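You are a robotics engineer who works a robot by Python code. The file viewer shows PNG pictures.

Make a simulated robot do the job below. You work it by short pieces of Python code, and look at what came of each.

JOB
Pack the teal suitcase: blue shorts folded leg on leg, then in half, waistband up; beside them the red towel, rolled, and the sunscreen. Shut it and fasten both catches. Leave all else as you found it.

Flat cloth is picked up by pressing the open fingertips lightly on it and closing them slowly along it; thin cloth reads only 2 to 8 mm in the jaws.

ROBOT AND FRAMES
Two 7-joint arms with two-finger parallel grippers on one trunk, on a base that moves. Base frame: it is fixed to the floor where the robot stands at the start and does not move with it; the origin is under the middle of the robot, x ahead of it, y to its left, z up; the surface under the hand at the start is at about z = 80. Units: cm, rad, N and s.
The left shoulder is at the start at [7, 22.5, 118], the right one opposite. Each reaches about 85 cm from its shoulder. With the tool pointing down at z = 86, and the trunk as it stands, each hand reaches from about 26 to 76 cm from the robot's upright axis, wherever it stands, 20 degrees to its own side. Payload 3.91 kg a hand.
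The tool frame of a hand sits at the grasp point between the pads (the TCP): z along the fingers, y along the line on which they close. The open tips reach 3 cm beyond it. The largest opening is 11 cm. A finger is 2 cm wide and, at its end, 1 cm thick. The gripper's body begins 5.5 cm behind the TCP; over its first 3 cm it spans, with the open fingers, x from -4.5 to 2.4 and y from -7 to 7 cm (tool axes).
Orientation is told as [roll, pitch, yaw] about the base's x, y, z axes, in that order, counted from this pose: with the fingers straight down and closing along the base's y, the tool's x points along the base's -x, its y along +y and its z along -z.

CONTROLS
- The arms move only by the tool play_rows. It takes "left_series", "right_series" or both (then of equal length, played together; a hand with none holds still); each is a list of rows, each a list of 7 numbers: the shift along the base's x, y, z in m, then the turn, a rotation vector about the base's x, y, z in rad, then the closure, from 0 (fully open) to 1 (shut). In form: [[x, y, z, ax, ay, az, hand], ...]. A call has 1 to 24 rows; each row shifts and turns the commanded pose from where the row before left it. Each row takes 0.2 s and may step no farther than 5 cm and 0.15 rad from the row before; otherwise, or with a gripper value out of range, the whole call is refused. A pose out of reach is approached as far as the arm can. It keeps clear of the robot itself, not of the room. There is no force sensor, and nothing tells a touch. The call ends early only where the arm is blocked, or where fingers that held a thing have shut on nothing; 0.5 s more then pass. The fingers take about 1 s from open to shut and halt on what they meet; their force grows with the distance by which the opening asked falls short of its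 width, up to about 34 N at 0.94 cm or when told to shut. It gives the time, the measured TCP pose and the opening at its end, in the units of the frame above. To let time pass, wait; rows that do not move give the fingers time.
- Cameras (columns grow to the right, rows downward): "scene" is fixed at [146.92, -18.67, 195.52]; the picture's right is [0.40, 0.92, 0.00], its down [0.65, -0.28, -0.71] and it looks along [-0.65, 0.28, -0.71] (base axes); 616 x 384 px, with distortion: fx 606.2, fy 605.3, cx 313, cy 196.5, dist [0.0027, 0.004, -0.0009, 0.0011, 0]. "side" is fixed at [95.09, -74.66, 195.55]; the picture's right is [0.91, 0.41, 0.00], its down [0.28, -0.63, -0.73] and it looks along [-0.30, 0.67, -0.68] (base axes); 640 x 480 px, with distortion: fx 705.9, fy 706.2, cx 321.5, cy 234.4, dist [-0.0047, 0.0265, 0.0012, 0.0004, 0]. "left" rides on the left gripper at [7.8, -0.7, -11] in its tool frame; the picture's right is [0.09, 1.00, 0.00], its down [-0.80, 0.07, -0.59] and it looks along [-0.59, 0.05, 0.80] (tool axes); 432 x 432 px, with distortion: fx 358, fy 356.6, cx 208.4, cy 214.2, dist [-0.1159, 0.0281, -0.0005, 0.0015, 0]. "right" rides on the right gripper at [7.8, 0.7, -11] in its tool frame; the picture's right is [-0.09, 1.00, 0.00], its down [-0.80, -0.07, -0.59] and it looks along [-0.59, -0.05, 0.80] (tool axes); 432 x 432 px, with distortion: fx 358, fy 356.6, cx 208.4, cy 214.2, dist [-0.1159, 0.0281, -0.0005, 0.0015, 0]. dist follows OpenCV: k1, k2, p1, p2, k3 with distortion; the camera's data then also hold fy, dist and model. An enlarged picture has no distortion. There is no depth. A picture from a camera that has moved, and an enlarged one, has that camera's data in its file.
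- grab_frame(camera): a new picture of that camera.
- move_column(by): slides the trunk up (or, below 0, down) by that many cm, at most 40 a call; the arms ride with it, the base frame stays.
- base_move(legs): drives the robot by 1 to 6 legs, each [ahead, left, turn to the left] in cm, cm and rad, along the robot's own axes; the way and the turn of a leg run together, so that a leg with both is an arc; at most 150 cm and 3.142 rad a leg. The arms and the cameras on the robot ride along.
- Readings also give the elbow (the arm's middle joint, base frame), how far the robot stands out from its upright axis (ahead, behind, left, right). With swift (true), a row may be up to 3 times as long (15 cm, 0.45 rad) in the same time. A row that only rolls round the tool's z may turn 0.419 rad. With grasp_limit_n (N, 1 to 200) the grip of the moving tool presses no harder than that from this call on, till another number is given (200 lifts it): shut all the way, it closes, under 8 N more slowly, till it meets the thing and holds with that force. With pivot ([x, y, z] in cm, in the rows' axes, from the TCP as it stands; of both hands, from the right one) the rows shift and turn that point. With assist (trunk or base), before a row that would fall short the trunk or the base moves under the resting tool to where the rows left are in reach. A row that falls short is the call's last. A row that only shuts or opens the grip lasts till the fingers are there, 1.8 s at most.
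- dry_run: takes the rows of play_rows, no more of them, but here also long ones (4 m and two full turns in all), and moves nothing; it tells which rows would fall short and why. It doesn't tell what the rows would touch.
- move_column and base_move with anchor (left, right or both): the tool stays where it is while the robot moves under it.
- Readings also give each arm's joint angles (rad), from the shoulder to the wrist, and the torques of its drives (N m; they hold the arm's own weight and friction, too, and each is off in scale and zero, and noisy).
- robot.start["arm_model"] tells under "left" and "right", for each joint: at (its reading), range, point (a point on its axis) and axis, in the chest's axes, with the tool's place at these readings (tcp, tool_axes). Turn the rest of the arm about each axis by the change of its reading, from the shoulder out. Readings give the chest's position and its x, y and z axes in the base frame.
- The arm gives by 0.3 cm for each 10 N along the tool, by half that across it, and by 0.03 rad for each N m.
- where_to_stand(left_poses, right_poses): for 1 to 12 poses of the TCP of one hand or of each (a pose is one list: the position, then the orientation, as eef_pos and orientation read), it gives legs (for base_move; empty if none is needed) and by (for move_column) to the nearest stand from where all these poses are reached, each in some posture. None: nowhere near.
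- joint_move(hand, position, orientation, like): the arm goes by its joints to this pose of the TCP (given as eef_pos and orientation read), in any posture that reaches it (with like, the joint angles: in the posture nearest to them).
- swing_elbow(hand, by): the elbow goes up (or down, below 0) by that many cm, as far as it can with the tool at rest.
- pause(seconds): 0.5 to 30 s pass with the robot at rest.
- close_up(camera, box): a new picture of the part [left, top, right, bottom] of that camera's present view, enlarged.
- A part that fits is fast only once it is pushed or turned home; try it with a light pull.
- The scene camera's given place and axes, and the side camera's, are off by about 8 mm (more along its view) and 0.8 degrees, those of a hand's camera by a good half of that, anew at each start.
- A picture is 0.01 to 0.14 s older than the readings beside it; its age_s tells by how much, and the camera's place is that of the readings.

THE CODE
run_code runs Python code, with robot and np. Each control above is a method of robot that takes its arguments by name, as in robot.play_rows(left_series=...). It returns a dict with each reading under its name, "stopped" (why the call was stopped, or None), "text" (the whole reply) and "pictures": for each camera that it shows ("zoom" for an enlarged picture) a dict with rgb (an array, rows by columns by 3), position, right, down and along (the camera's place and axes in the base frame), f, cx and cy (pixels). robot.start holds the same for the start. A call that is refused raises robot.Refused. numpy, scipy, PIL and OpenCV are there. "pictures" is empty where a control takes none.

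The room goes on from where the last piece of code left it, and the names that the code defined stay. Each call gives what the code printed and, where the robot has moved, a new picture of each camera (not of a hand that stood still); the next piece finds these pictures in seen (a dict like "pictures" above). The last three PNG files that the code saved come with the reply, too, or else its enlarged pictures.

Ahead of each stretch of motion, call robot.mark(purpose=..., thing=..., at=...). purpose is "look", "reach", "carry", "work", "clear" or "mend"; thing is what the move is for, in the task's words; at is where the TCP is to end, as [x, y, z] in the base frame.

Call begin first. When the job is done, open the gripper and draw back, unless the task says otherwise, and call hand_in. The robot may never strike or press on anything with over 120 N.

Request:
begin()

```text
The code runs in /workdir/runs/start0.
time_s: 0.0
left_eef_pos: [50.13, 9.96, 97.67]
left_orientation: [0.003, 0.002, 0.0]
left_finger_gap: 11.0
left_joint angles: [2.018, 0.419, -1.977, 1.648, -1.328, 0.386, 2.765]
left_joint torques: [15.55, 0.71, 10.17, -3.32, -0.08, 0.09, 0.03]
left_elbow: [32.7, 33.0, 129.5]
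right_eef_pos: [40.45, -31.46, 98.62]
right_orientation: [0.005, 0.002, -0.002]
right_finger_gap: 11.0
right_joint angles: [-0.387, 2.26, 0.339, 2.131, -1.089, 0.452, 2.501]
right_joint torques: [9.84, 7.15, 6.38, -3.42, -0.02, 0.03, 0.04]
right_elbow: [16.1, -45.2, 135.5]
trunk travel left (down, up): [-67.5, 26.5]
robot x, y, heading: [-0.2, 0.05, -0.004]
stands out: [55.0, 26.0, 40.0, 53.0]
chest position: [0.47, -0.11, 118.01]
chest axes: [[1.0, 0.0, -0.0039], [0.0, 1.0, 0.001], [0.0039, -0.001, 1.0]]
at 0 s; pictures: scene, right, left, side
```

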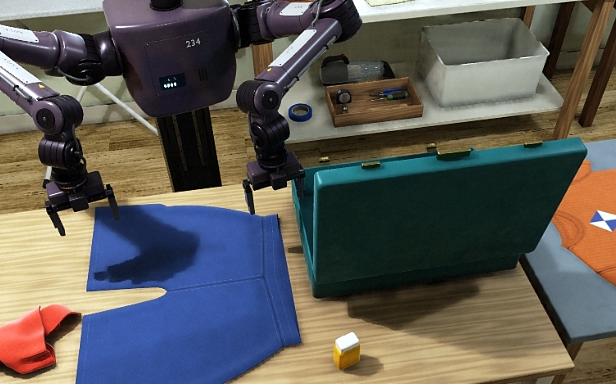

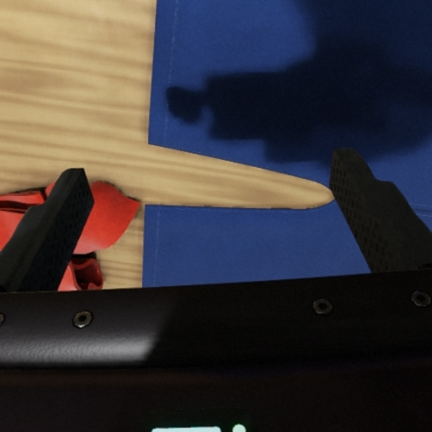

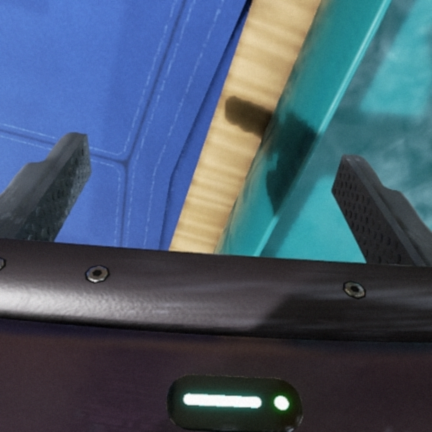

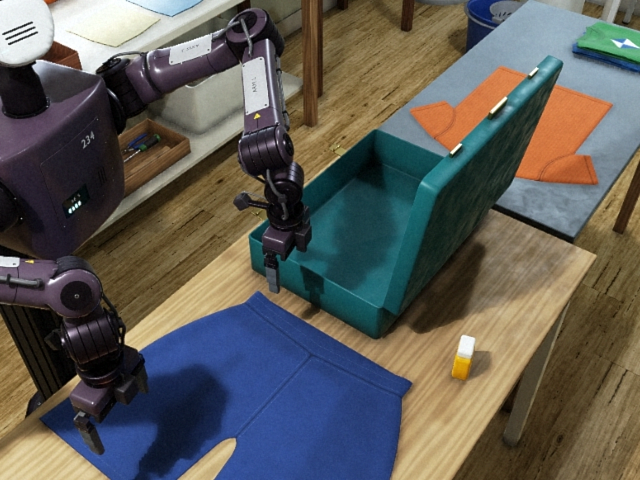

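```python
import numpy as np, cv2, json
from PIL import Image
print(robot.start.keys())
for k,v in robot.start['pictures'].items():
    print(k,{a:(b if a!='rgb' else b.shape) for a,b in v.items()})
print(robot.start['arm_model'])
print(robot.start['text'])
def save(p,name,s=1):
    im=Image.fromarray(p['rgb'] if isinstance(p,dict) else p)
    if s!=1: im=im.resize((int(im.width*s),int(im.height*s)),Image.LANCZOS)
    im.save(name)
P0=robot.start['pictures']
save(P0['scene'],'scene.png',2);save(P0['side'],'side.png',2)
```

```text
dict_keys(['stopped', 'text', 'time_s', 'left_eef_pos', 'left_orientation', 'left_finger_gap', 'left_joint angles', 'left_joint torques', 'left_elbow', 'right_eef_pos', 'right_orientation', 'right_finger_gap', 'right_joint angles', 'right_joint torques', 'right_elbow', 'trunk travel left (down, up)', 'robot x, y, heading', 'stands out', 'chest position', 'chest axes', 'pictures', 'arm_model'])
scene {'position': array([146.92, -18.67, 195.52]), 'right': array([0.3965, 0.918 , 0.    ]), 'down': array([ 0.6486, -0.2801, -0.7077]), 'along': array([-0.6497,  0.2806, -0.7065]), 'f': 606.2, 'cx': 313.0, 'cy': 196.5, 'fy': 605.3, 'dist': array([ 0.0027,  0.004 , -0.0009,  0.0011,  0.    ]), 'model': 'radial', 'age_s': 0.03, 'rgb': (384, 616, 3)}
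right {'position': array([ 32.58, -30.8 , 109.62]), 'right': array([0.0899, 0.9959, 0.0059]), 'down': array([ 0.8017, -0.0758,  0.5929]), 'along': array([ 0.591 , -0.0486, -0.8052]), 'f': 358.0, 'cx': 208.4, 'cy': 214.2, 'fy': 356.6, 'dist': array([-0.1159,  0.0281, -0.0005,  0.0015,  0.    ]), 'model': 'radial', 'age_s': 0.03, 'rgb': (432, 432, 3)}
left {'position': array([ 42.4 ,   9.2 , 108.67]), 'right': array([-0.0886,  0.9961,  0.0049]), 'down': array([0.8027, 0.0685, 0.5925]), 'along': array([ 0.5898,  0.0564, -0.8056]), 'f': 358.0, 'cx': 208.4, 'cy': 214.2, 'fy': 356.6, 'dist': array([-0.1159,  0.0281, -0.0005,  0.0015,  0.    ]), 'model': 'radial', 'age_s': 0.027, 'rgb': (432, 432, 3)}
side {'position': array([ 95.09, -74.66, 195.55]), 'right': array([0.9143, 0.405 , 0.    ]), 'down': array([ 0.2772, -0.6258, -0.729 ]), 'along': array([-0.2953,  0.6666, -0.6845]), 'f': 705.9, 'cx': 321.5, 'cy': 234.4, 'fy': 706.2, 'dist': array([-0.0047,  0.0265,  0.0012,  0.0004,  0.    ]), 'model': 'radial', 'age_s': 0.023, 'rgb': (480, 640, 3)}
{'left': {'at': [2.0169, 0.41818, -1.97659, 1.64689, -1.3275, 0.38572, 2.7639], 'range': [[-1.15192, 2.96706], [-0.40143, 2.56563], [-2.56563, 2.56563], [0.03491, 2.51327], [-1.46608, 1.46608], [-2.00713, 2.00713], [-3.00197, 3.00197]], 'point': [[6.53, 15.61, 0.03], [6.53, 22.61, 0.02], [13.94, 26.27, 3.6], [32.24, 33.13, 11.55], [46.6, 9.07, 5.99], [49.26, 10.12, -0.95], [49.29, 10.13, -6.45]], 'axis': [[0.0, -1.0, 0.001], [-0.435, 0.0009, 0.9004], [-0.8228, -0.4065, -0.3971], [0.2553, 0.3599, -0.8974], [-0.8591, -0.3415, -0.3813], [-0.3691, 0.9294, -0.0007], [-0.0054, -0.0014, 1.0]], 'slides': [False, False, False, False, False, False, False], 'tcp': [49.36, 10.14, -19.95], 'tool_axes': [[-1.0, -0.0003, -0.0054], [-0.0003, 1.0, 0.0014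], [0.0054, 0.0014, -1.0]]}, 'right': {'at': [-0.38659, 2.26038, 0.33947, 2.13122, -1.08874, 0.45187, 2.50088], 'range': [[-1.15192, 2.96706], [-0.40143, 2.56563], [-2.56563, 2.56563], [0.03491, 2.51327], [-1.46608, 1.46608], [-2.00713, 2.00713], [-3.00197, 3.00197]], 'point': [[6.53, -15.39, 0.06], [6.53, -22.39, 0.07], [8.67, -29.32, 5.39], [15.6, -45.09, 17.57], [36.87, -29.38, 6.74], [39.54, -31.33, 0.01], [39.57, -31.31, -5.49]], 'axis': [[0.0, -1.0, 0.001], [-0.9277, 0.0004, 0.3734], [0.2376, -0.7709, 0.5909], [-0.0372, 0.6007, 0.7986], [0.7171, -0.5405, 0.44], [0.5994, 0.8004, 0.0064], [0.0068, 0.0029, -1.0]], 'slides': [False, False, False, False, False, False, False], 'tcp': [39.67, -31.27, -18.99], 'tool_axes': [[-1.0, 0.0021, -0.0068], [0.0021, 1.0, 0.0029], [0.0068, 0.0029, -1.0]]}}
time_s: 0.0
left_eef_pos: [50.13, 9.96, 97.67]
left_orientation: [0.003, 0.002, 0.0]
left_finger_gap: 11.0
left_joint angles: [2.018, 0.419, -1.977, 1.648, -1.328, 0.386, 2.765]
left_joint torques: [15.55, 0.71, 10.17, -3.32, -0.08, 0.09, 0.03]
left_elbow: [32.7, 33.0, 129.5]
right_eef_pos: [40.45, -31.46, 98.62]
right_orientation: [0.005, 0.002, -0.002]
right_finger_gap: 11.0
right_joint angles: [-0.387, 2.26, 0.339, 2.131, -1.089, 0.452, 2.501]
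right_joint torques: [9.84, 7.15, 6.38, -3.42, -0.02, 0.03, 0.04]
right_elbow: [16.1, -45.2, 135.5]
trunk travel left (down, up): [-67.5, 26.5]
robot x, y, heading: [-0.2, 0.05, -0.004]
stands out: [55.0, 26.0, 40.0, 53.0]
chest position: [0.47, -0.11, 118.01]
chest axes: [[1.0, 0.0, -0.0039], [0.0, 1.0, 0.001], [0.0039, -0.001, 1.0]]
at 0 s; pictures: scene.png, side.png
```

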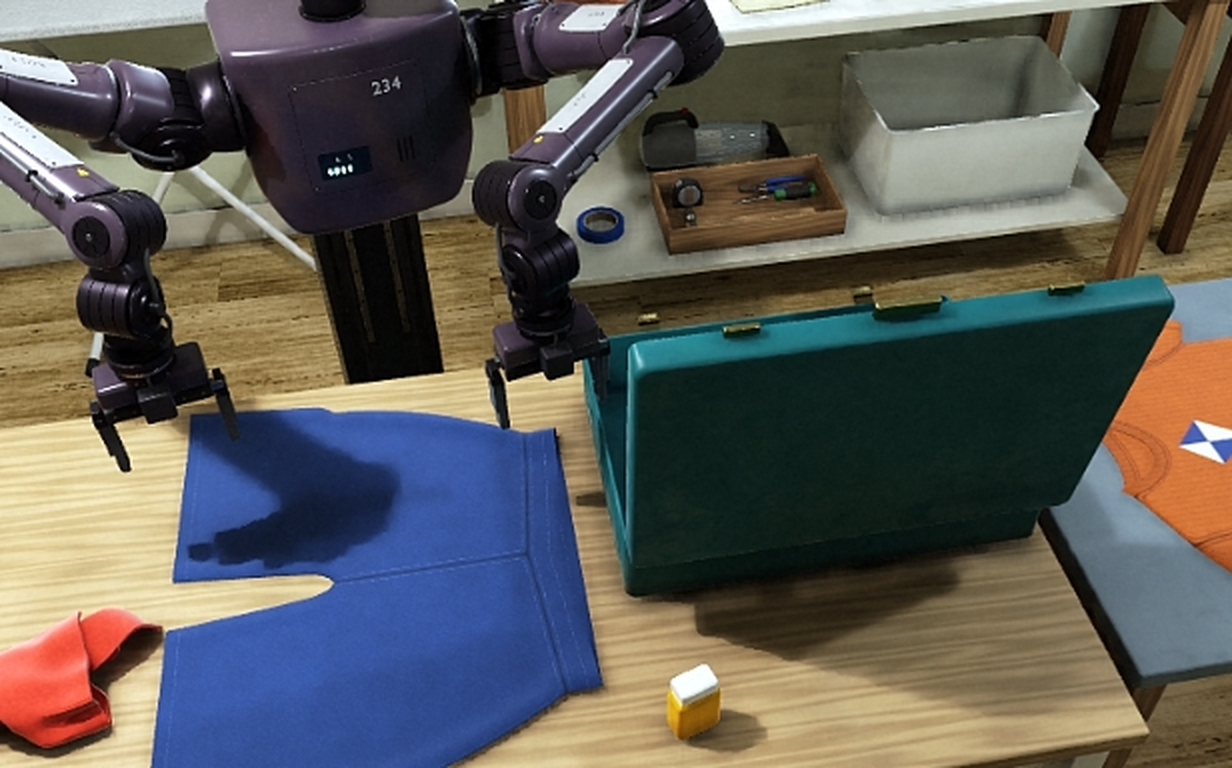

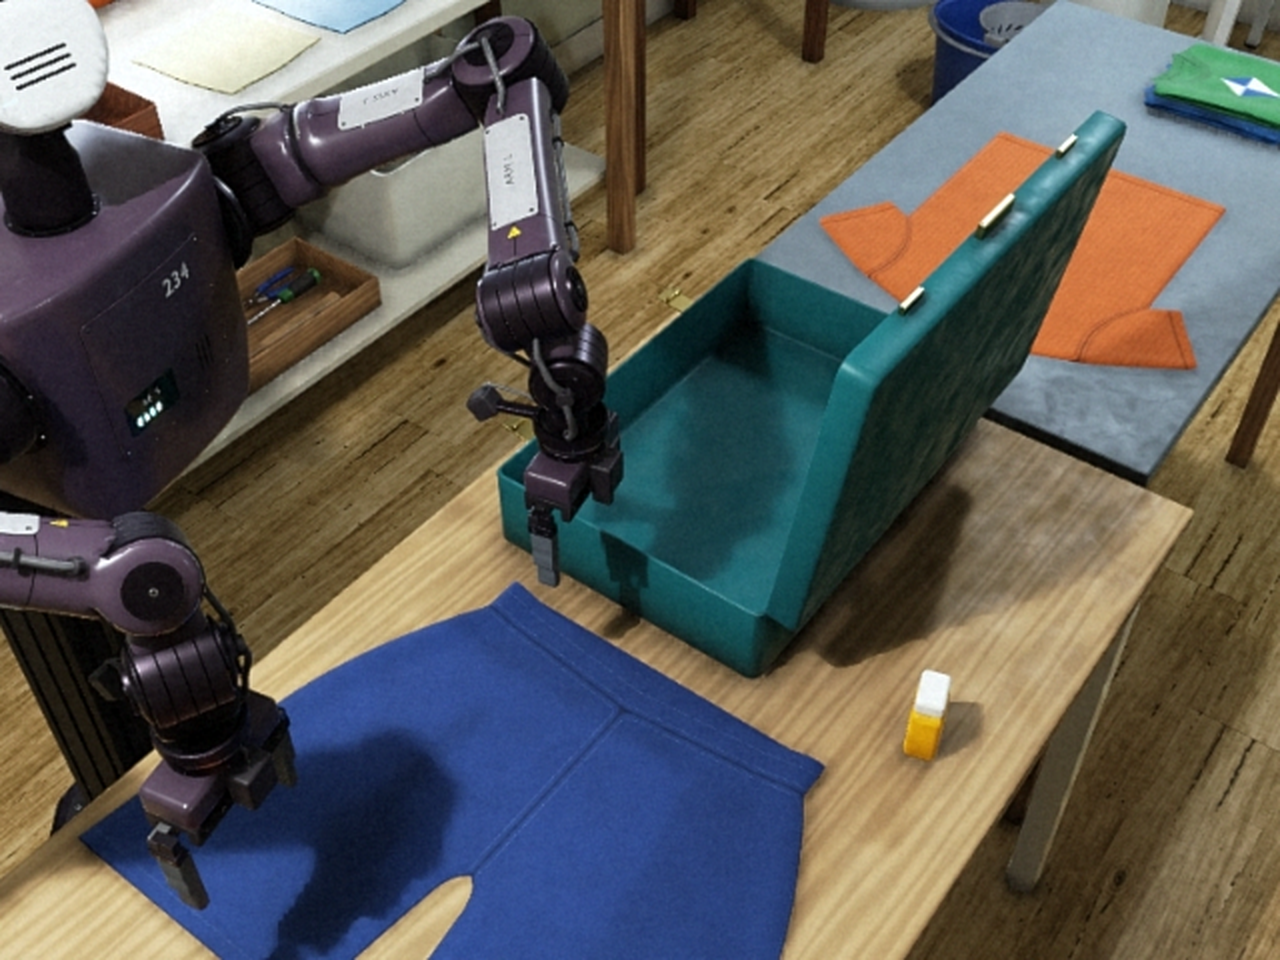

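```python
def ray(p,u,v):
    K=np.array([[p['f'],0,p['cx']],[0,p.get('fy',p['f']),p['cy']],[0,0,1]])
    d=p.get('dist',None)
    if d is None: d=np.zeros(5)
    x,y=cv2.undistortPoints(np.array([[[u,v]]],float),K,np.array(d,float))[0,0]
    r=x*np.array(p['right'])+y*np.array(p['down'])+np.array(p['along'])
    return np.array(p['position'],float),r/np.linalg.norm(r)
def onz(p,u,v,z=80):
    o,r=ray(p,u,v); return o+r*(z-o[2])/r[2]
def proj(p,X):
    X=np.array(X,float)-p['position']
    c=np.array([X@p['right'],X@p['down'],X@p['along']])
    K=np.array([[p['f'],0,p['cx']],[0,p.get('fy',p['f']),p['cy']],[0,0,1]])
    d=p.get('dist',None)
    if d is None: d=np.zeros(5)
    return cv2.projectPoints(c.reshape(1,3),np.zeros(3),np.zeros(3),K,np.array(d,float))[0].ravel()
def tri(*obs):
    A=np.zeros((3,3));b=np.zeros(3);R=[]
    for p,u,v in obs:
        o,r=ray(p,u,v);M=np.eye(3)-np.outer(r,r);A+=M;b+=M@o;R.append((o,M))
    X=np.linalg.solve(A,b)
    return X,[round(float(np.linalg.norm(M@(X-o))),2) for o,M in R]
np.set_printoptions(precision=2,suppress=True)
def zoom(cam,box,name=None):
    r=robot.close_up(camera=cam,box=box); p=r['pictures']['zoom']
    if name: save(p,name)
    return p
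z1=zoom('side',[220,110,400,245],'z1.png')
z2=zoom('scene',[290,120,490,245],'z2.png')
z3=zoom('scene',[0,270,130,384],'z3.png')
print({a:(b if a!='rgb' else b.shape) for a,b in z1.items()})
```

```text
{'position': array([ 95.09, -74.66, 195.55]), 'right': array([0.91, 0.41, 0.  ]), 'down': array([ 0.28, -0.63, -0.73]), 'along': array([-0.3 ,  0.67, -0.68]), 'f': 2508.1, 'cx': 360.9, 'cy': 442.3, 'age_s': 0.023, 'rgb': (480, 640, 3)}
at 0 s; pictures: z1.png, z2.png, z3.png
```

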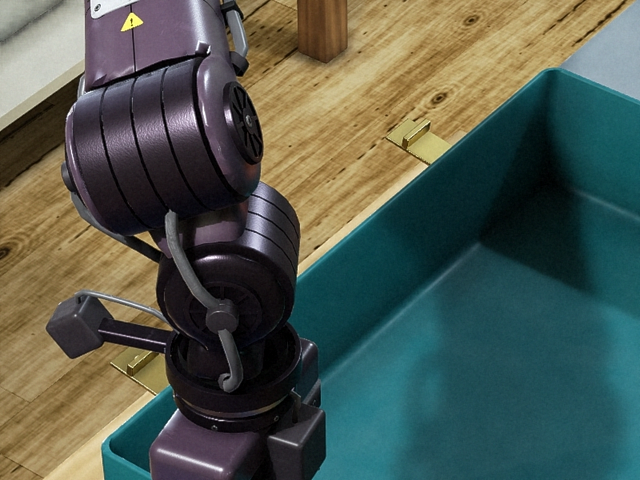

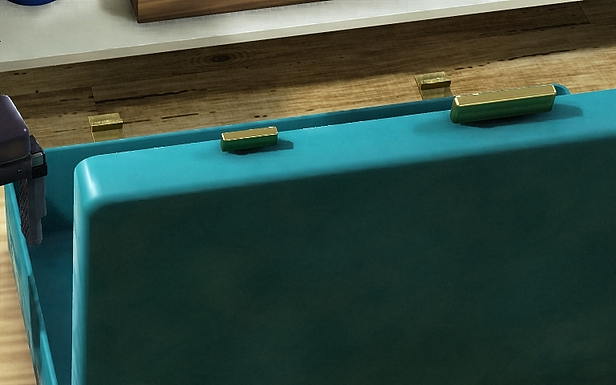

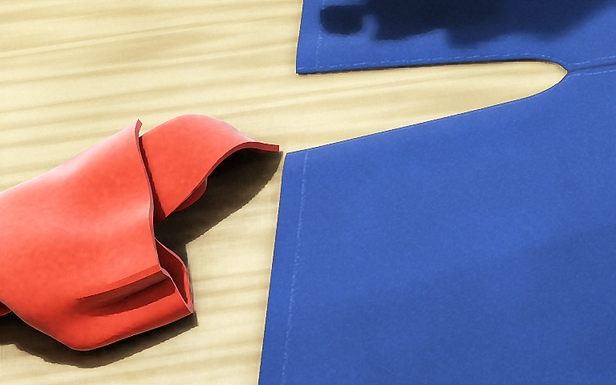

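```python
S=P0['scene'];D=P0['side'];R0=P0['right'];L0=P0['left']
h=lambda *a:[x/2 for x in a]
pts={'waist near':(h(556,429),h(518,583)),'waist far':(h(602,686),h(824,766)),'crotch':(h(333,583),h(470,876)),'hem near out':(h(191,415),h(80,838)),'waist seam':(h(526,552),h(622,710)),
'lid L top back':(h(635,372),h(857,378)),'keeper1':(h(742,329),h(911,298)),'handle':(h(908,308),h(996,214)),'keeper2':(h(1066,289),h(1067,145)),'sun top':(h(694,680),h(933,683)),'catch1':(h(649,318),h(515,425)),'catch2':(h(862,292),h(675,296)),'tablecorner':(h(1148,735),h(1192,511))}
for k,(a,b) in pts.items():
    print(k,*tri((S,*a),(D,*b)),onz(S,*a),onz(D,*b))
for k,a in {'hem near in':h(173,582),'hem far in':h(166,632),'hem far out?':h(152,767),'towel tip':h(163,627),'towel c2':h(80,613),'towel c3':h(112,728),'towel left':(0,325),'table near':h(0,430),'table near2':h(480,368),'table far':h(940,767)}.items(): print(k,onz(S,*a))
for k,a in {'hem near in':(148,144),'hem far in':(145,205),'crotch':(335,197),'towel tip':(142,203)}.items(): print('R',k,onz(R0,*a))
for k,a in {'waist seam':(128,160)}.items(): print('L',k,onz(L0,*a))
for k,a in {'tn':h(0,885),'tn2':h(500,465),'tf':h(917,959)}.items(): print('D',k,onz(D,*a))
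def ortho(p,x0,x1,y0,y1,z=80,s=8):
    xs=np.arange(x1,x0,-1/s);ys=np.arange(y1,y0,-1/s)
    X,Y=np.meshgrid(xs,ys,indexing='ij')
    W=np.stack([X,Y,np.full_like(X,z)],-1).reshape(-1,3)-p['position']
    c=np.stack([W@p['right'],W@p['down'],W@p['along']],-1)
    x=c[:,0]/c[:,2];y=c[:,1]/c[:,2];r2=x*x+y*y
    d=p.get('dist',None)
    if d is None: d=np.zeros(5)
    k=1+d[0]*r2+d[1]*r2*r2
    xd=x*k+2*d[2]*x*y+d[3]*(r2+2*x*x);yd=y*k+d[2]*(r2+2*y*y)+2*d[3]*x*y
    u=p['f']*xd+p['cx'];v=p.get('fy',p['f'])*yd+p['cy']
    u[(c[:,2]<=0)|(r2>1.5)]=-100
    im=cv2.remap(np.ascontiguousarray(p['rgb']),u.reshape(X.shape).astype(np.float32),v.reshape(X.shape).astype(np.float32),cv2.INTER_CUBIC)
    ov=im.copy()
    for gx in range(int(np.ceil(x0/10))*10,int(x1)+1,10):
        r=int((x1-gx)*s);cv2.line(ov,(0,r),(im.shape[1],r),(255,255,255),1);cv2.putText(im,str(gx),(2,r-2),0,0.45,(255,0,255),1);cv2.putText(ov,str(gx),(2,r-2),0,0.45,(255,0,255),1)
    for gy in range(int(np.ceil(y0/10))*10,int(y1)+1,10):
        c_=int((y1-gy)*s);cv2.line(ov,(c_,0),(c_,im.shape[0]),(255,255,255),1);cv2.putText(im,str(gy),(c_+2,12),0,0.45,(255,0,255),1);cv2.putText(ov,str(gy),(c_+2,12),0,0.45,(255,0,255),1)
    return cv2.addWeighted(im,0.65,ov,0.35,0)
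save(ortho(S,15,110,-75,80,s=8),'o1.png');save(ortho(D,15,110,-75,80,s=8),'o2.png');save(ortho(R0,15,110,-75,80,s=8),'o3.png')
```

```text
waist near [38.88 17.81 76.12] [0.72, 0.72] [43.19 16.14 80.  ] [40.09 15.51 80.  ]
waist far [78.51  8.12 76.56] [0.62, 0.62] [81.06  6.93 80.  ] [78.56  6.29 80.  ]
crotch [ 51.37 -16.2   74.88] [0.55, 0.55] [ 55.98 -16.62  80.  ] [ 52.79 -18.25  80.  ]
hem near out [ 13.88 -27.52  73.62] [0.67, 0.67] [ 21.64 -27.37  80.  ] [ 17.49 -29.5   80.  ]
waist seam [56.76  6.91 75.61] [0.57, 0.57] [60.63  5.61 80.  ] [57.72  4.44 80.  ]
lid L top back [ 75.55  13.25 121.5 ] [1.0, 1.0] [37.43 29.96 80.  ] [63.46 64.57 80.  ]
keeper1 [ 76.86  22.98 123.79] [0.65, 0.65] [35.38 47.49 80.  ] [65.  84.1 80. ]
handle [ 80.5   37.9  124.14] [0.75, 0.75] [40.87 71.64 80.  ] [ 70.7  109.46  80.  ]
keeper2 [ 83.9   52.73 124.07] [0.77, 0.77] [46.47 95.29 80.  ] [ 76.26 133.55  80.  ]
sun top [86.53 15.35 85.36] [0.77, 0.77] [84.34 16.42 80.  ] [85.56 20.54 80.  ]
catch1 [29.47 35.75 82.24] [0.64, 0.64] [27.97 36.3  80.  ] [27.56 38.69 80.  ]
catch2 [37.97 65.25 83.97] [0.81, 0.81] [35.13 67.4  80.  ] [35.2  71.39 80.  ]
tablecorner [107.15  60.74  75.95] [0.86, 0.86] [109.16  57.29  80.  ] [106.27  57.14  80.  ]
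hem near in [ 48.44 -33.73  80.  ]
hem far in [ 55.19 -35.52  80.  ]
hem far out? [ 71.49 -39.31  80.  ]
towel tip [ 54.37 -35.73  80.  ]
towel c2 [ 48.68 -44.15  80.  ]
towel c3 [ 65.23 -42.56  80.  ]
towel left [ 50.31 -52.83  80.  ]
table near [ 14.54 -50.77  80.  ]
table near2 [28.23 10.68 80.  ]
table far [103.62  35.22  80.  ]
R hem near in [ 45.94 -37.31  80.  ]
R hem far in [ 52.56 -38.87  80.  ]
R crotch [ 53.37 -19.7   80.  ]
R towel tip [ 52.29 -39.12  80.  ]
L waist seam [57.95  3.45 80.  ]
D tn [ 14.12 -36.3   80.  ]
D tn2 [29.29 31.53 80.  ]
D tf [92.38 -9.53 80.  ]
at 0 s; pictures: o1.png, o2.png, o3.png
```

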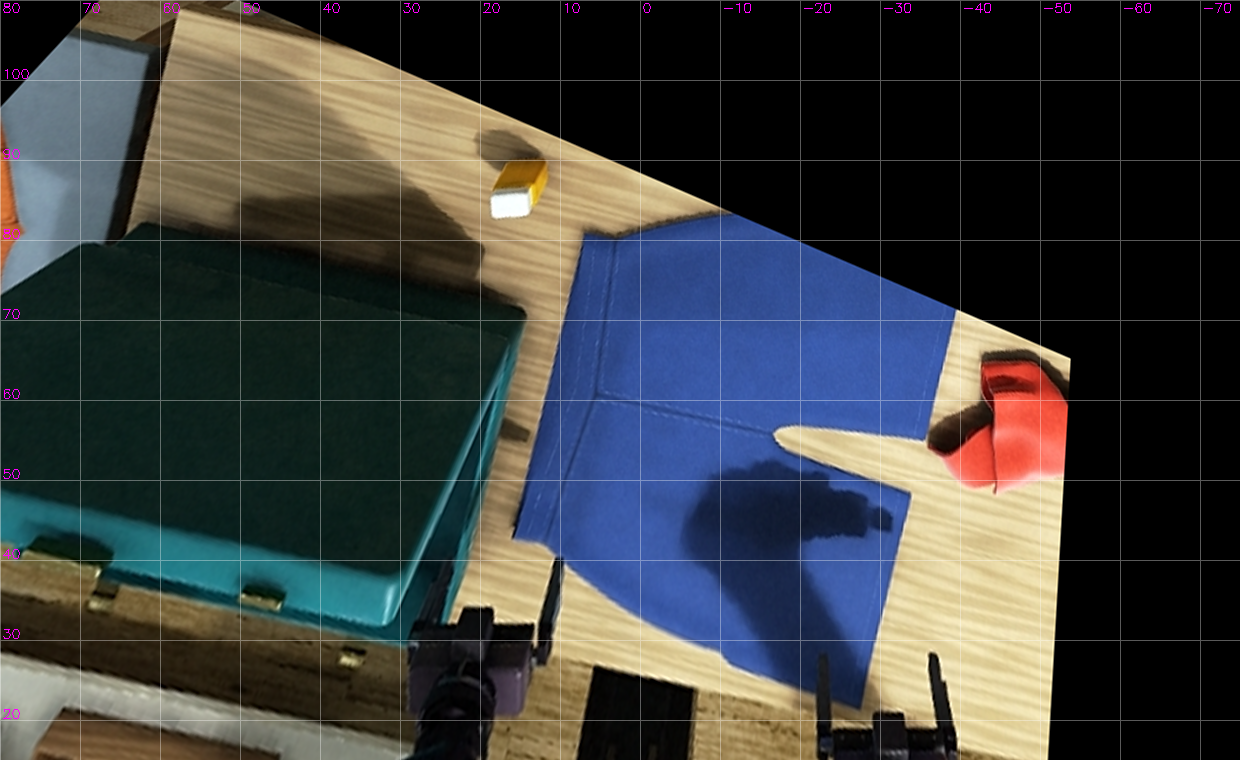

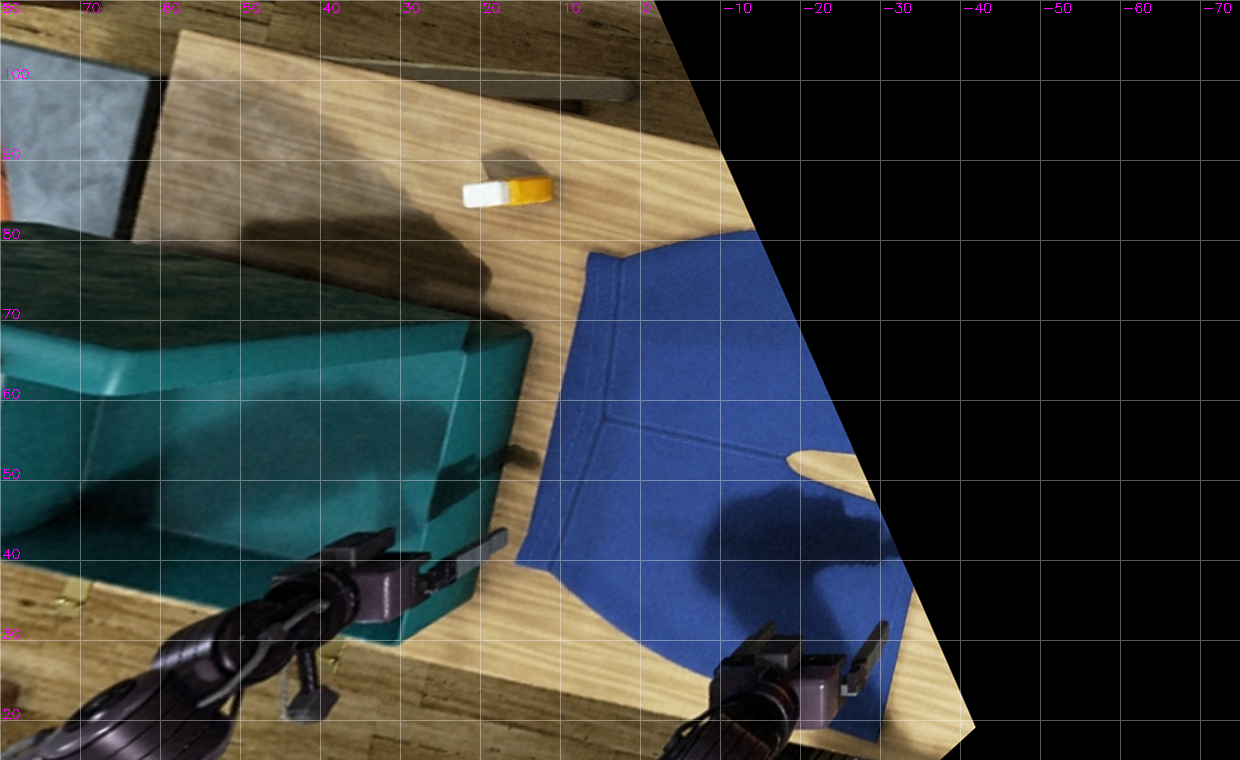

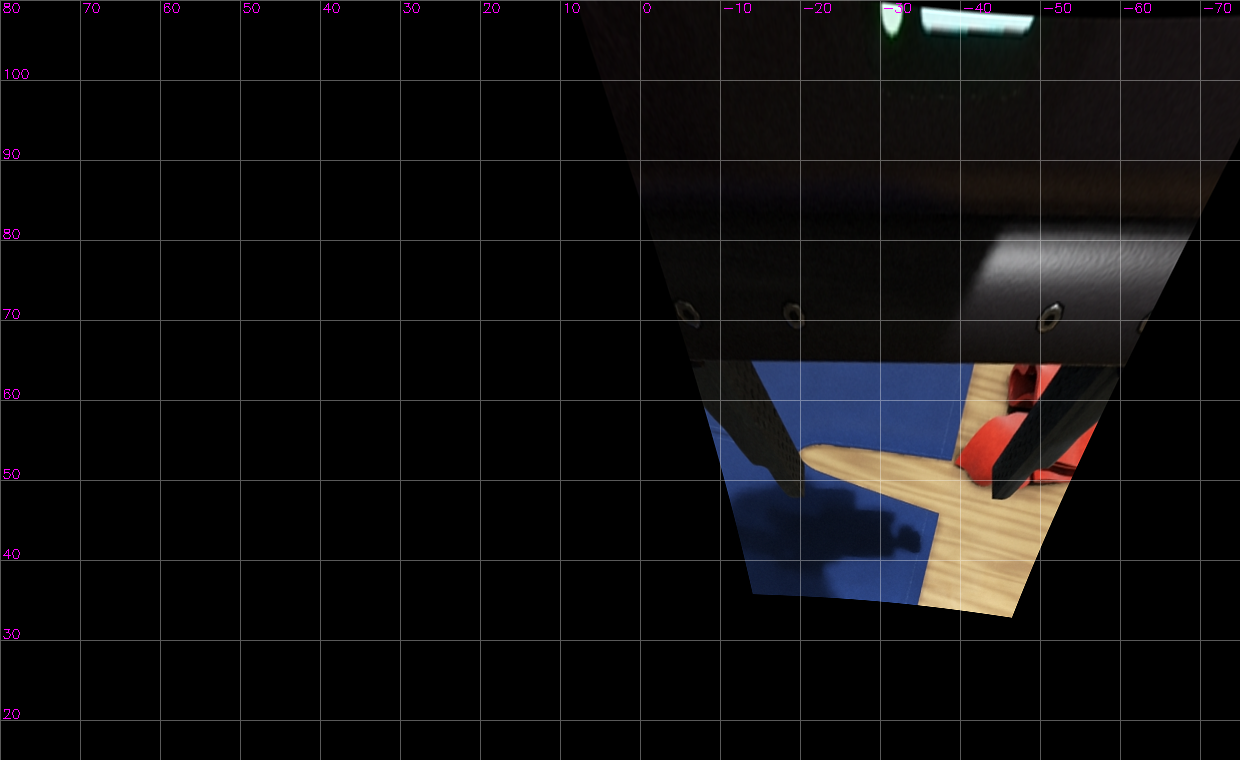

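```python
from scipy.spatial.transform import Rotation as Ro
def montage(ps,name,cols=2):
    ims=[p['rgb'] if isinstance(p,dict) else p for p in ps]
    H=max(i.shape[0] for i in ims);W=max(i.shape[1] for i in ims)
    rows=(len(ims)+cols-1)//cols
    M=np.zeros((H*rows,W*cols,3),np.uint8)
    for k,i in enumerate(ims): M[(k//cols)*H:(k//cols)*H+i.shape[0],(k%cols)*W:(k%cols)*W+i.shape[1]]=i
    Image.fromarray(M).save(name)
za=zoom('scene',[30,170,150,245]);zb=zoom('scene',[220,155,340,230]);zc=zoom('side',[55,360,185,458]);zd=zoom('side',[225,210,355,308])
montage([za,zb,zc,zd],'m.png')
RD=np.diag([-1.,1,-1])
def Rof(o): return Ro.from_euler('xyz',o).as_matrix()@RD
st=robot.start
for hnd,zs in (('right',(za,zc)),('left',(zb,zd))):
    for sg in (-1,1):
        X=np.array(st[hnd+'_eef_pos'])+Rof(st[hnd+'_orientation'])@np.array([0,sg*6,3])
        print(hnd,sg,X,[proj(z,X) for z in zs])
```

```text
right -1 [ 40.43 -37.44  95.59] [array([ 78.43, 295.09]), array([203.44, 474.54])]
right 1 [ 40.46 -25.45  95.65] [array([359.88, 214.9 ]), array([422.29, 178.11])]
left -1 [50.12  3.97 94.65] [array([ 88.27, 262.79]), array([236.3 , 424.54])]
left 1 [50.12 15.97 94.69] [array([335.19, 188.5 ]), array([367.32, 224.94])]
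at 0 s; pictures: m.png
```

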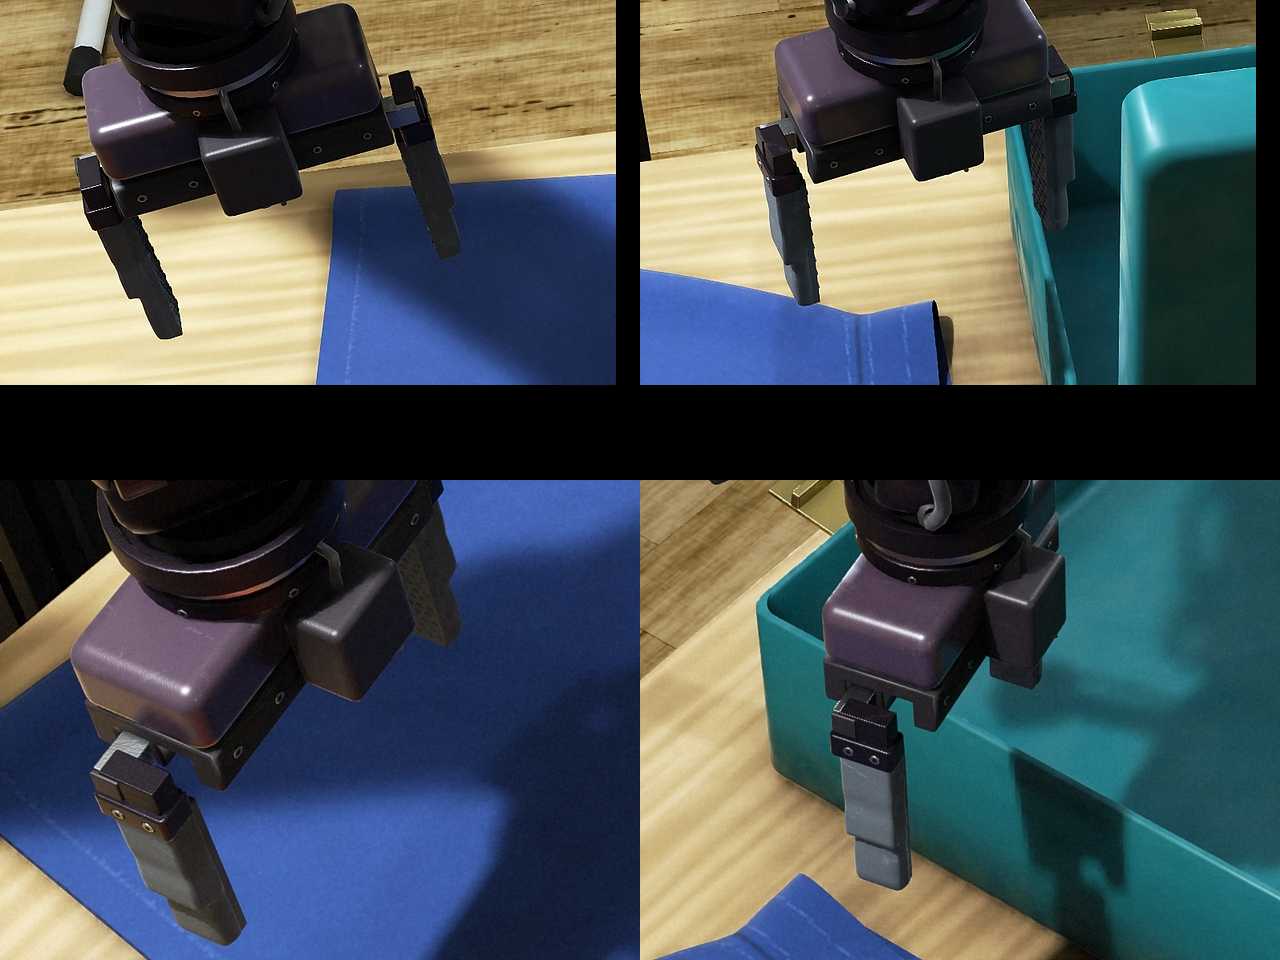

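```python
ze=zoom('scene',[120,250,320,375]);zf=zoom('side',[200,270,440,450]);zg=zoom('right',[0,60,432,300]);zh=zoom('left',[0,0,432,300])
save(ze,'a.png',2);save(zf,'b.png',2);save(R0,'c.png',2.5)
```

```text
at 0 s; pictures: a.png, b.png, c.png
```

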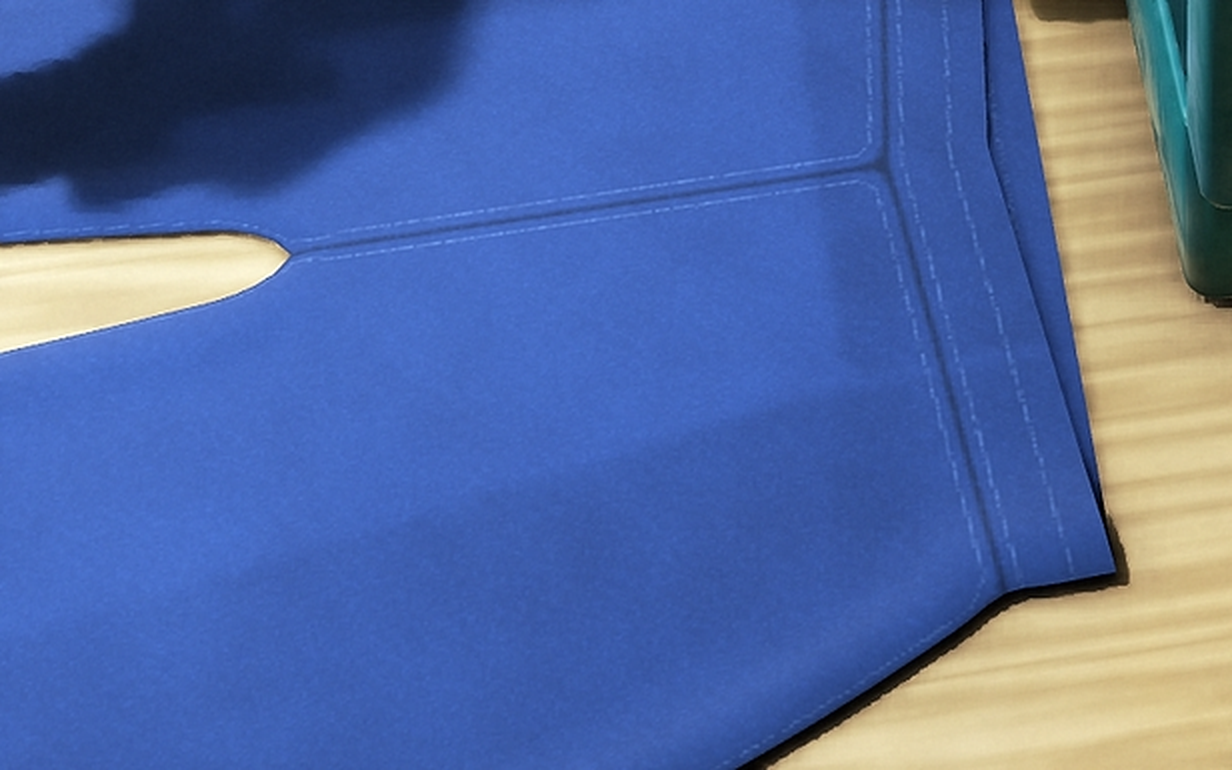

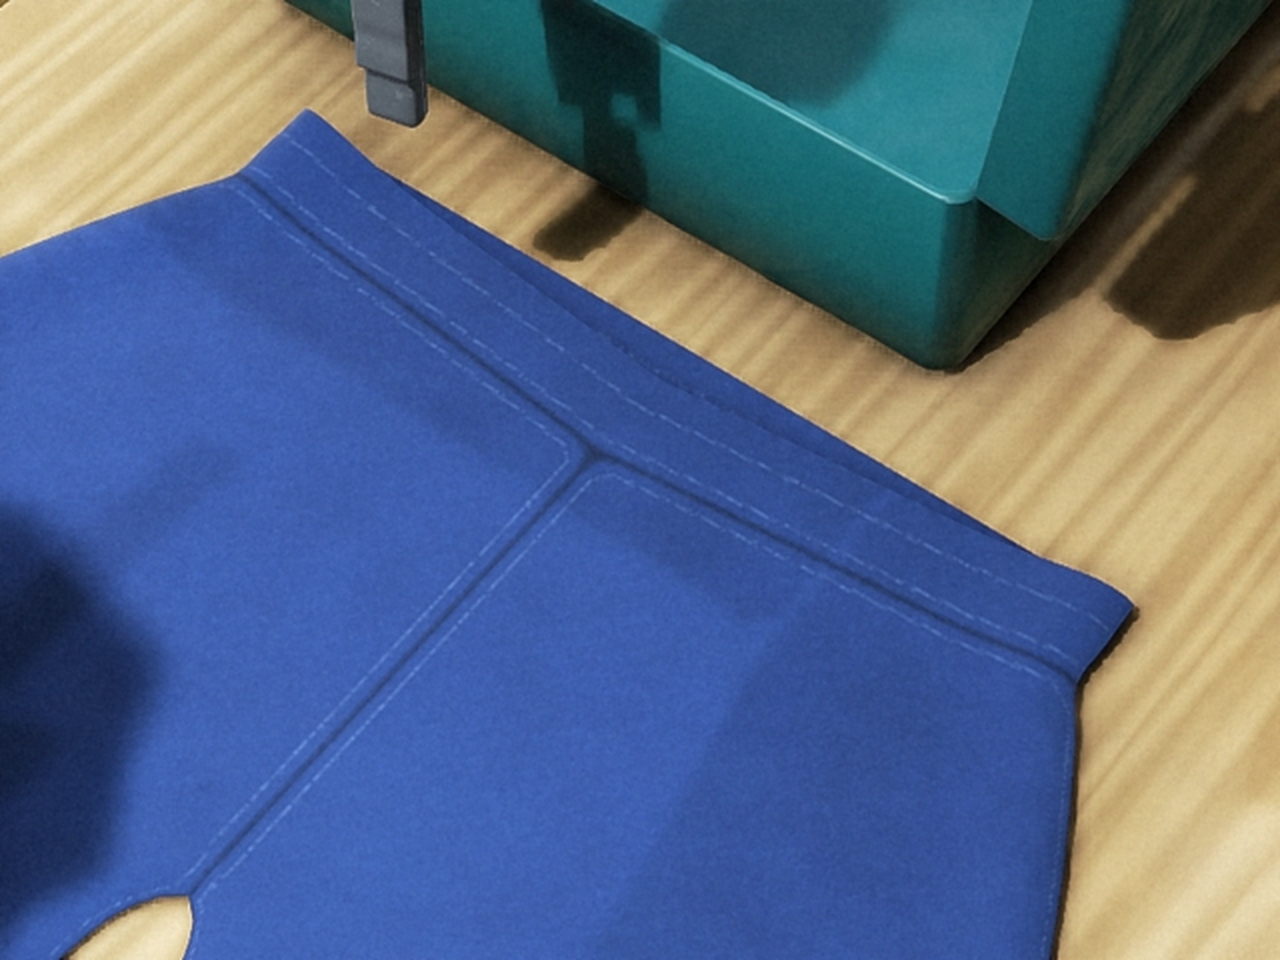

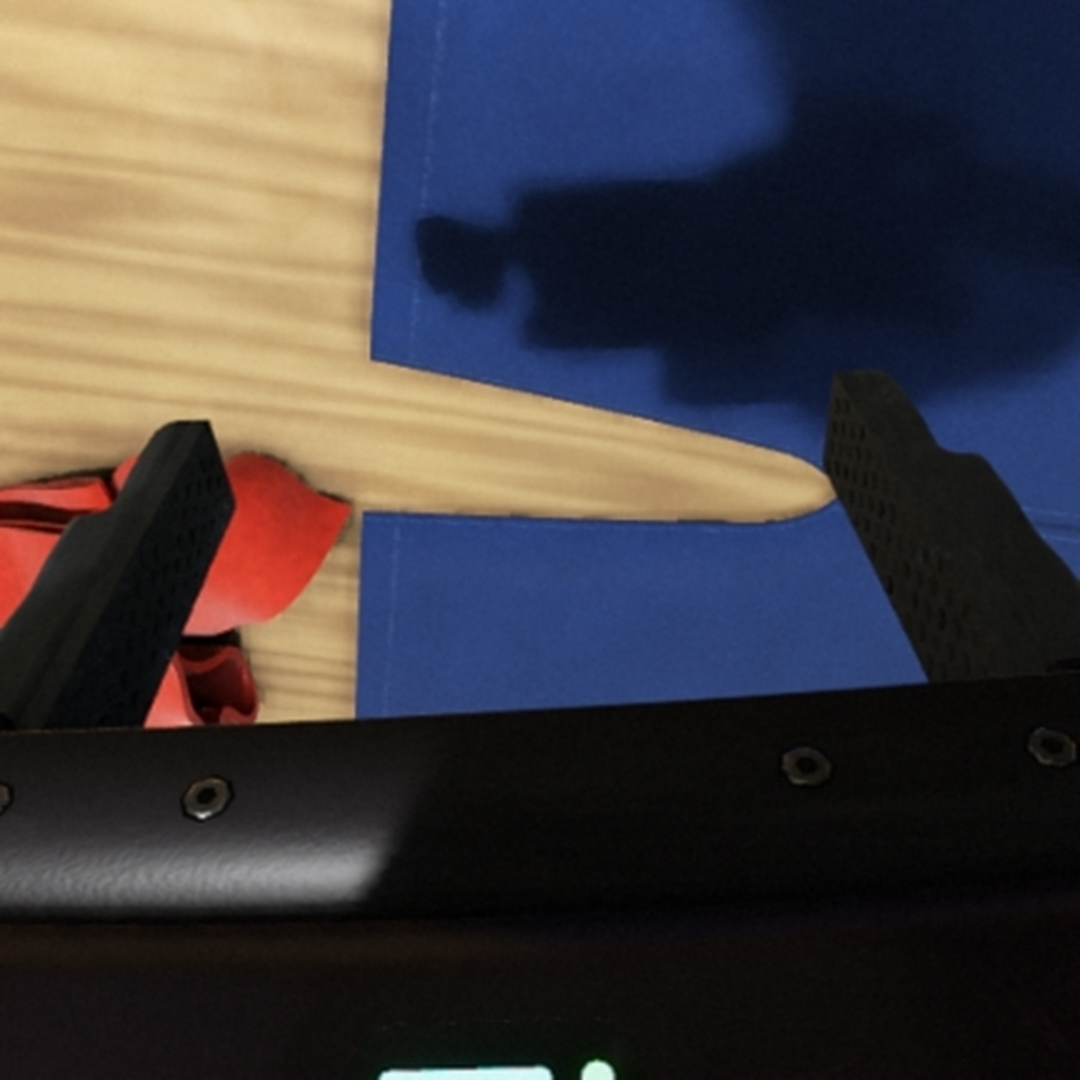

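```python
save(L0,'a.png',2.5)
zi=zoom('scene',[300,315,400,378]);zj=zoom('side',[410,320,520,402]);zk=zoom('side',[295,110,395,185]);zl=zoom('side',[440,45,580,165])
montage([zi,zj,zk,zl],'m.png')
```

```text
at 0 s; pictures: a.png, m.png
```

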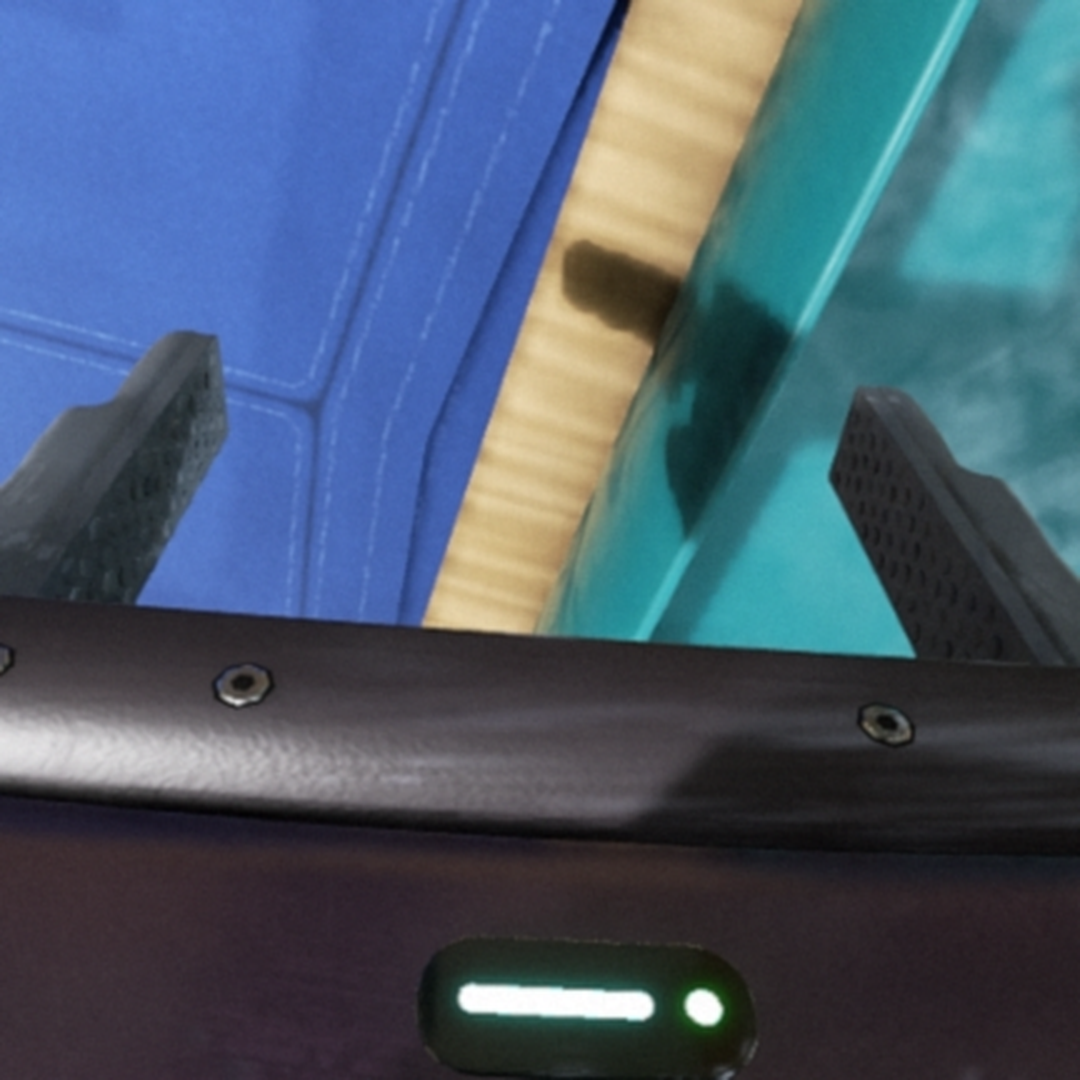

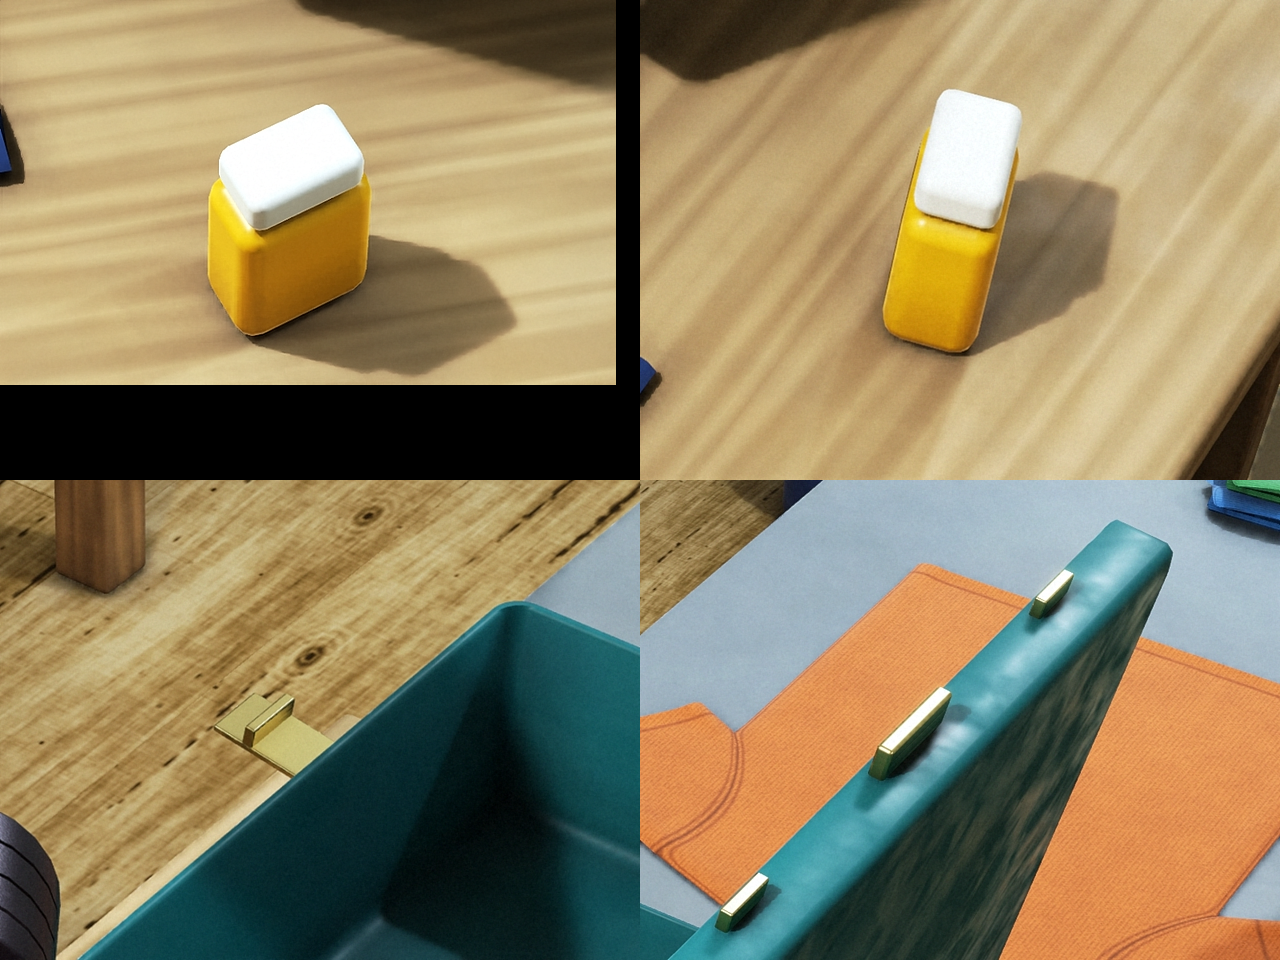

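```python
from scipy.optimize import least_squares
COR={k:np.zeros(6) for k in ('scene','side','left','right')}
def corr(p,cam,c=None):
    c=COR[cam] if c is None else c
    A=np.stack([p['right'],p['down'],p['along']],1)
    u,_,vt=np.linalg.svd(A);A=u@vt
    B=A@Ro.from_rotvec(c[3:]).as_matrix()
    q=dict(p);q['position']=np.array(p['position'])+A@c[:3];q['right'],q['down'],q['along']=B[:,0],B[:,1],B[:,2]
    return q
def tp(hnd,v,s=None):
    s=s or st
    return np.array(s[hnd+'_eef_pos'])+Rof(s[hnd+'_orientation'])@np.array(v,float)
KN=[('scene',za,171,337,tp('right',[-1,-6,3]),.2),('scene',za,449,258,tp('right',[-1,6,3]),.2),('scene',zb,168,304,tp('left',[-1,-6,3]),.2),('scene',zb,418,228,tp('left',[-1,6,3]),.2),
('side',zc,228,466,tp('right',[-.9,-6.4,3]),.2),('side',zc,447,167,tp('right',[-.9,5.6,3]),.2),('side',zd,259,411,tp('left',[-.9,-6.4,3]),.2),('side',zd,393,208,tp('left',[-.9,5.6,3]),.2),
('right',R0,209/2.5,420/2.5,tp('right',[1,-5.5,3]),.1),('right',R0,235/2.5,500/2.5,tp('right',[-1,-5.5,3]),.1),('right',R0,836/2.5,372/2.5,tp('right',[1,5.5,3]),.1),('right',R0,823/2.5,457/2.5,tp('right',[-1,5.5,3]),.1),
('left',L0,217/2.5,335/2.5,tp('left',[1,-5.5,3]),.1),('left',L0,229/2.5,432/2.5,tp('left',[-1,-5.5,3]),.1),('left',L0,857/2.5,388/2.5,tp('left',[1,5.5,3]),.1),('left',L0,830/2.5,474/2.5,tp('left',[-1,5.5,3]),.1)]
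FE={'crotch':([('scene',ze,145,128),('side',zf,95,448),('right',R0,336,197)],80.4,.7),
'seam':([('scene',ze,441,82),('side',zf,295,228),('left',L0,317/2.5,408/2.5)],80.5,.7),
'wfar':([('scene',ze,557,286),('side',zf,566,304)],81,1),
'wnear':([('scene',zb,294,301),('side',zd,161,394)],81,1),
'hem_ni':([('scene',z3,297,73),('right',R0,371/2.5,359/2.5)],80.4,.7),
'hem_fi':([('scene',z3,286,153),('right',R0,363/2.5,513/2.5)],80.4,.7),
'hem_no':([('scene',za,336,190),('side',D,40,419)],80.4,.7),
'ttip':([('scene',z3,279,146),('right',R0,351/2.5,503/2.5)],81,2),
'k1':([('scene',z2,249,133),('side',zl,105,414)],124,50),
'hd':([('scene',z2,505,94),('side',zl,274,230)],124,50),
'sun':([('scene',zi,291,155),('side',zj,330,148)],88,50),
'tc':([('scene',S,574,367.5),('side',D,596,255.5)],80,.7),
'c2':([('scene',z2,432,76),('side',zk,270,235)],86,50)}
cams=['scene','side','left','right']
def solveBA():
    X0=[tri(*[(p,u,v) for _,p,u,v in o])[0] for o,_,_ in FE.values()]
    def f(x):
        C={k:x[6*i:6*i+6] for i,k in enumerate(cams)};r=[]
        for k in cams:
            sc=1 if k in('scene','side') else .55
            r+=list(C[k][:3]/(np.array([.6,.6,1.0])*sc))+list(C[k][3:]/(0.012*sc))
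        def e(cam,p,u,v,X,s):
            q=corr(p,cam,C[cam]);o,d=ray(q,u,v);w=X-o;w=w-d*(w@d)
            return [w@q['right']/s,w@q['down']/s]
        for cam,p,u,v,X,s in KN: r+=e(cam,p,u,v,X,s)
        for i,(o,z,sz) in enumerate(FE.values()):
            X=x[24+3*i:27+3*i]
            for cam,p,u,v in o: r+=e(cam,p,u,v,X,.12)
            r.append((X[2]-z)/sz)
        return np.array(r)
    s=least_squares(f,np.r_[np.zeros(24),np.ravel(X0)])
    for i,k in enumerate(cams): COR[k]=s.x[6*i:6*i+6];print(k,COR[k][:3],np.degrees(COR[k][3:]))
    for i,k in enumerate(FE): print(k,s.x[24+3*i:27+3*i])
    print(s.cost,np.abs(s.fun).max(),len(s.fun))
solveBA()
```

```text
scene [-0.3  -0.37 -0.47] [ 0.34 -1.22  0.07]
side [-0.09  0.14 -0.16] [-0.39 -0.04  0.03]
left [-0.2   0.23  0.23] [ 0.18 -0.39  0.08]
right [-0.05 -0.22 -0.03] [-0.13  0.18  0.01]
crotch [ 53.27 -19.5   79.99]
seam [58.25  2.88 80.22]
wfar [79.03  4.35 80.58]
wnear [40.96 12.89 81.51]
hem_ni [ 45.76 -37.16  80.  ]
hem_fi [ 52.4  -38.73  80.06]
hem_no [ 18.46 -30.97  80.66]
ttip [ 51.76 -39.07  80.22]
k1 [ 77.29  19.55 126.05]
hd [ 80.67  34.14 126.87]
sun [86.67 11.69 88.13]
tc [106.47  55.3   79.84]
c2 [40.34 58.11 89.25]
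15.74216955052738 1.7739021210263097 125
at 0 s; pictures: none, as the robot has not moved
```

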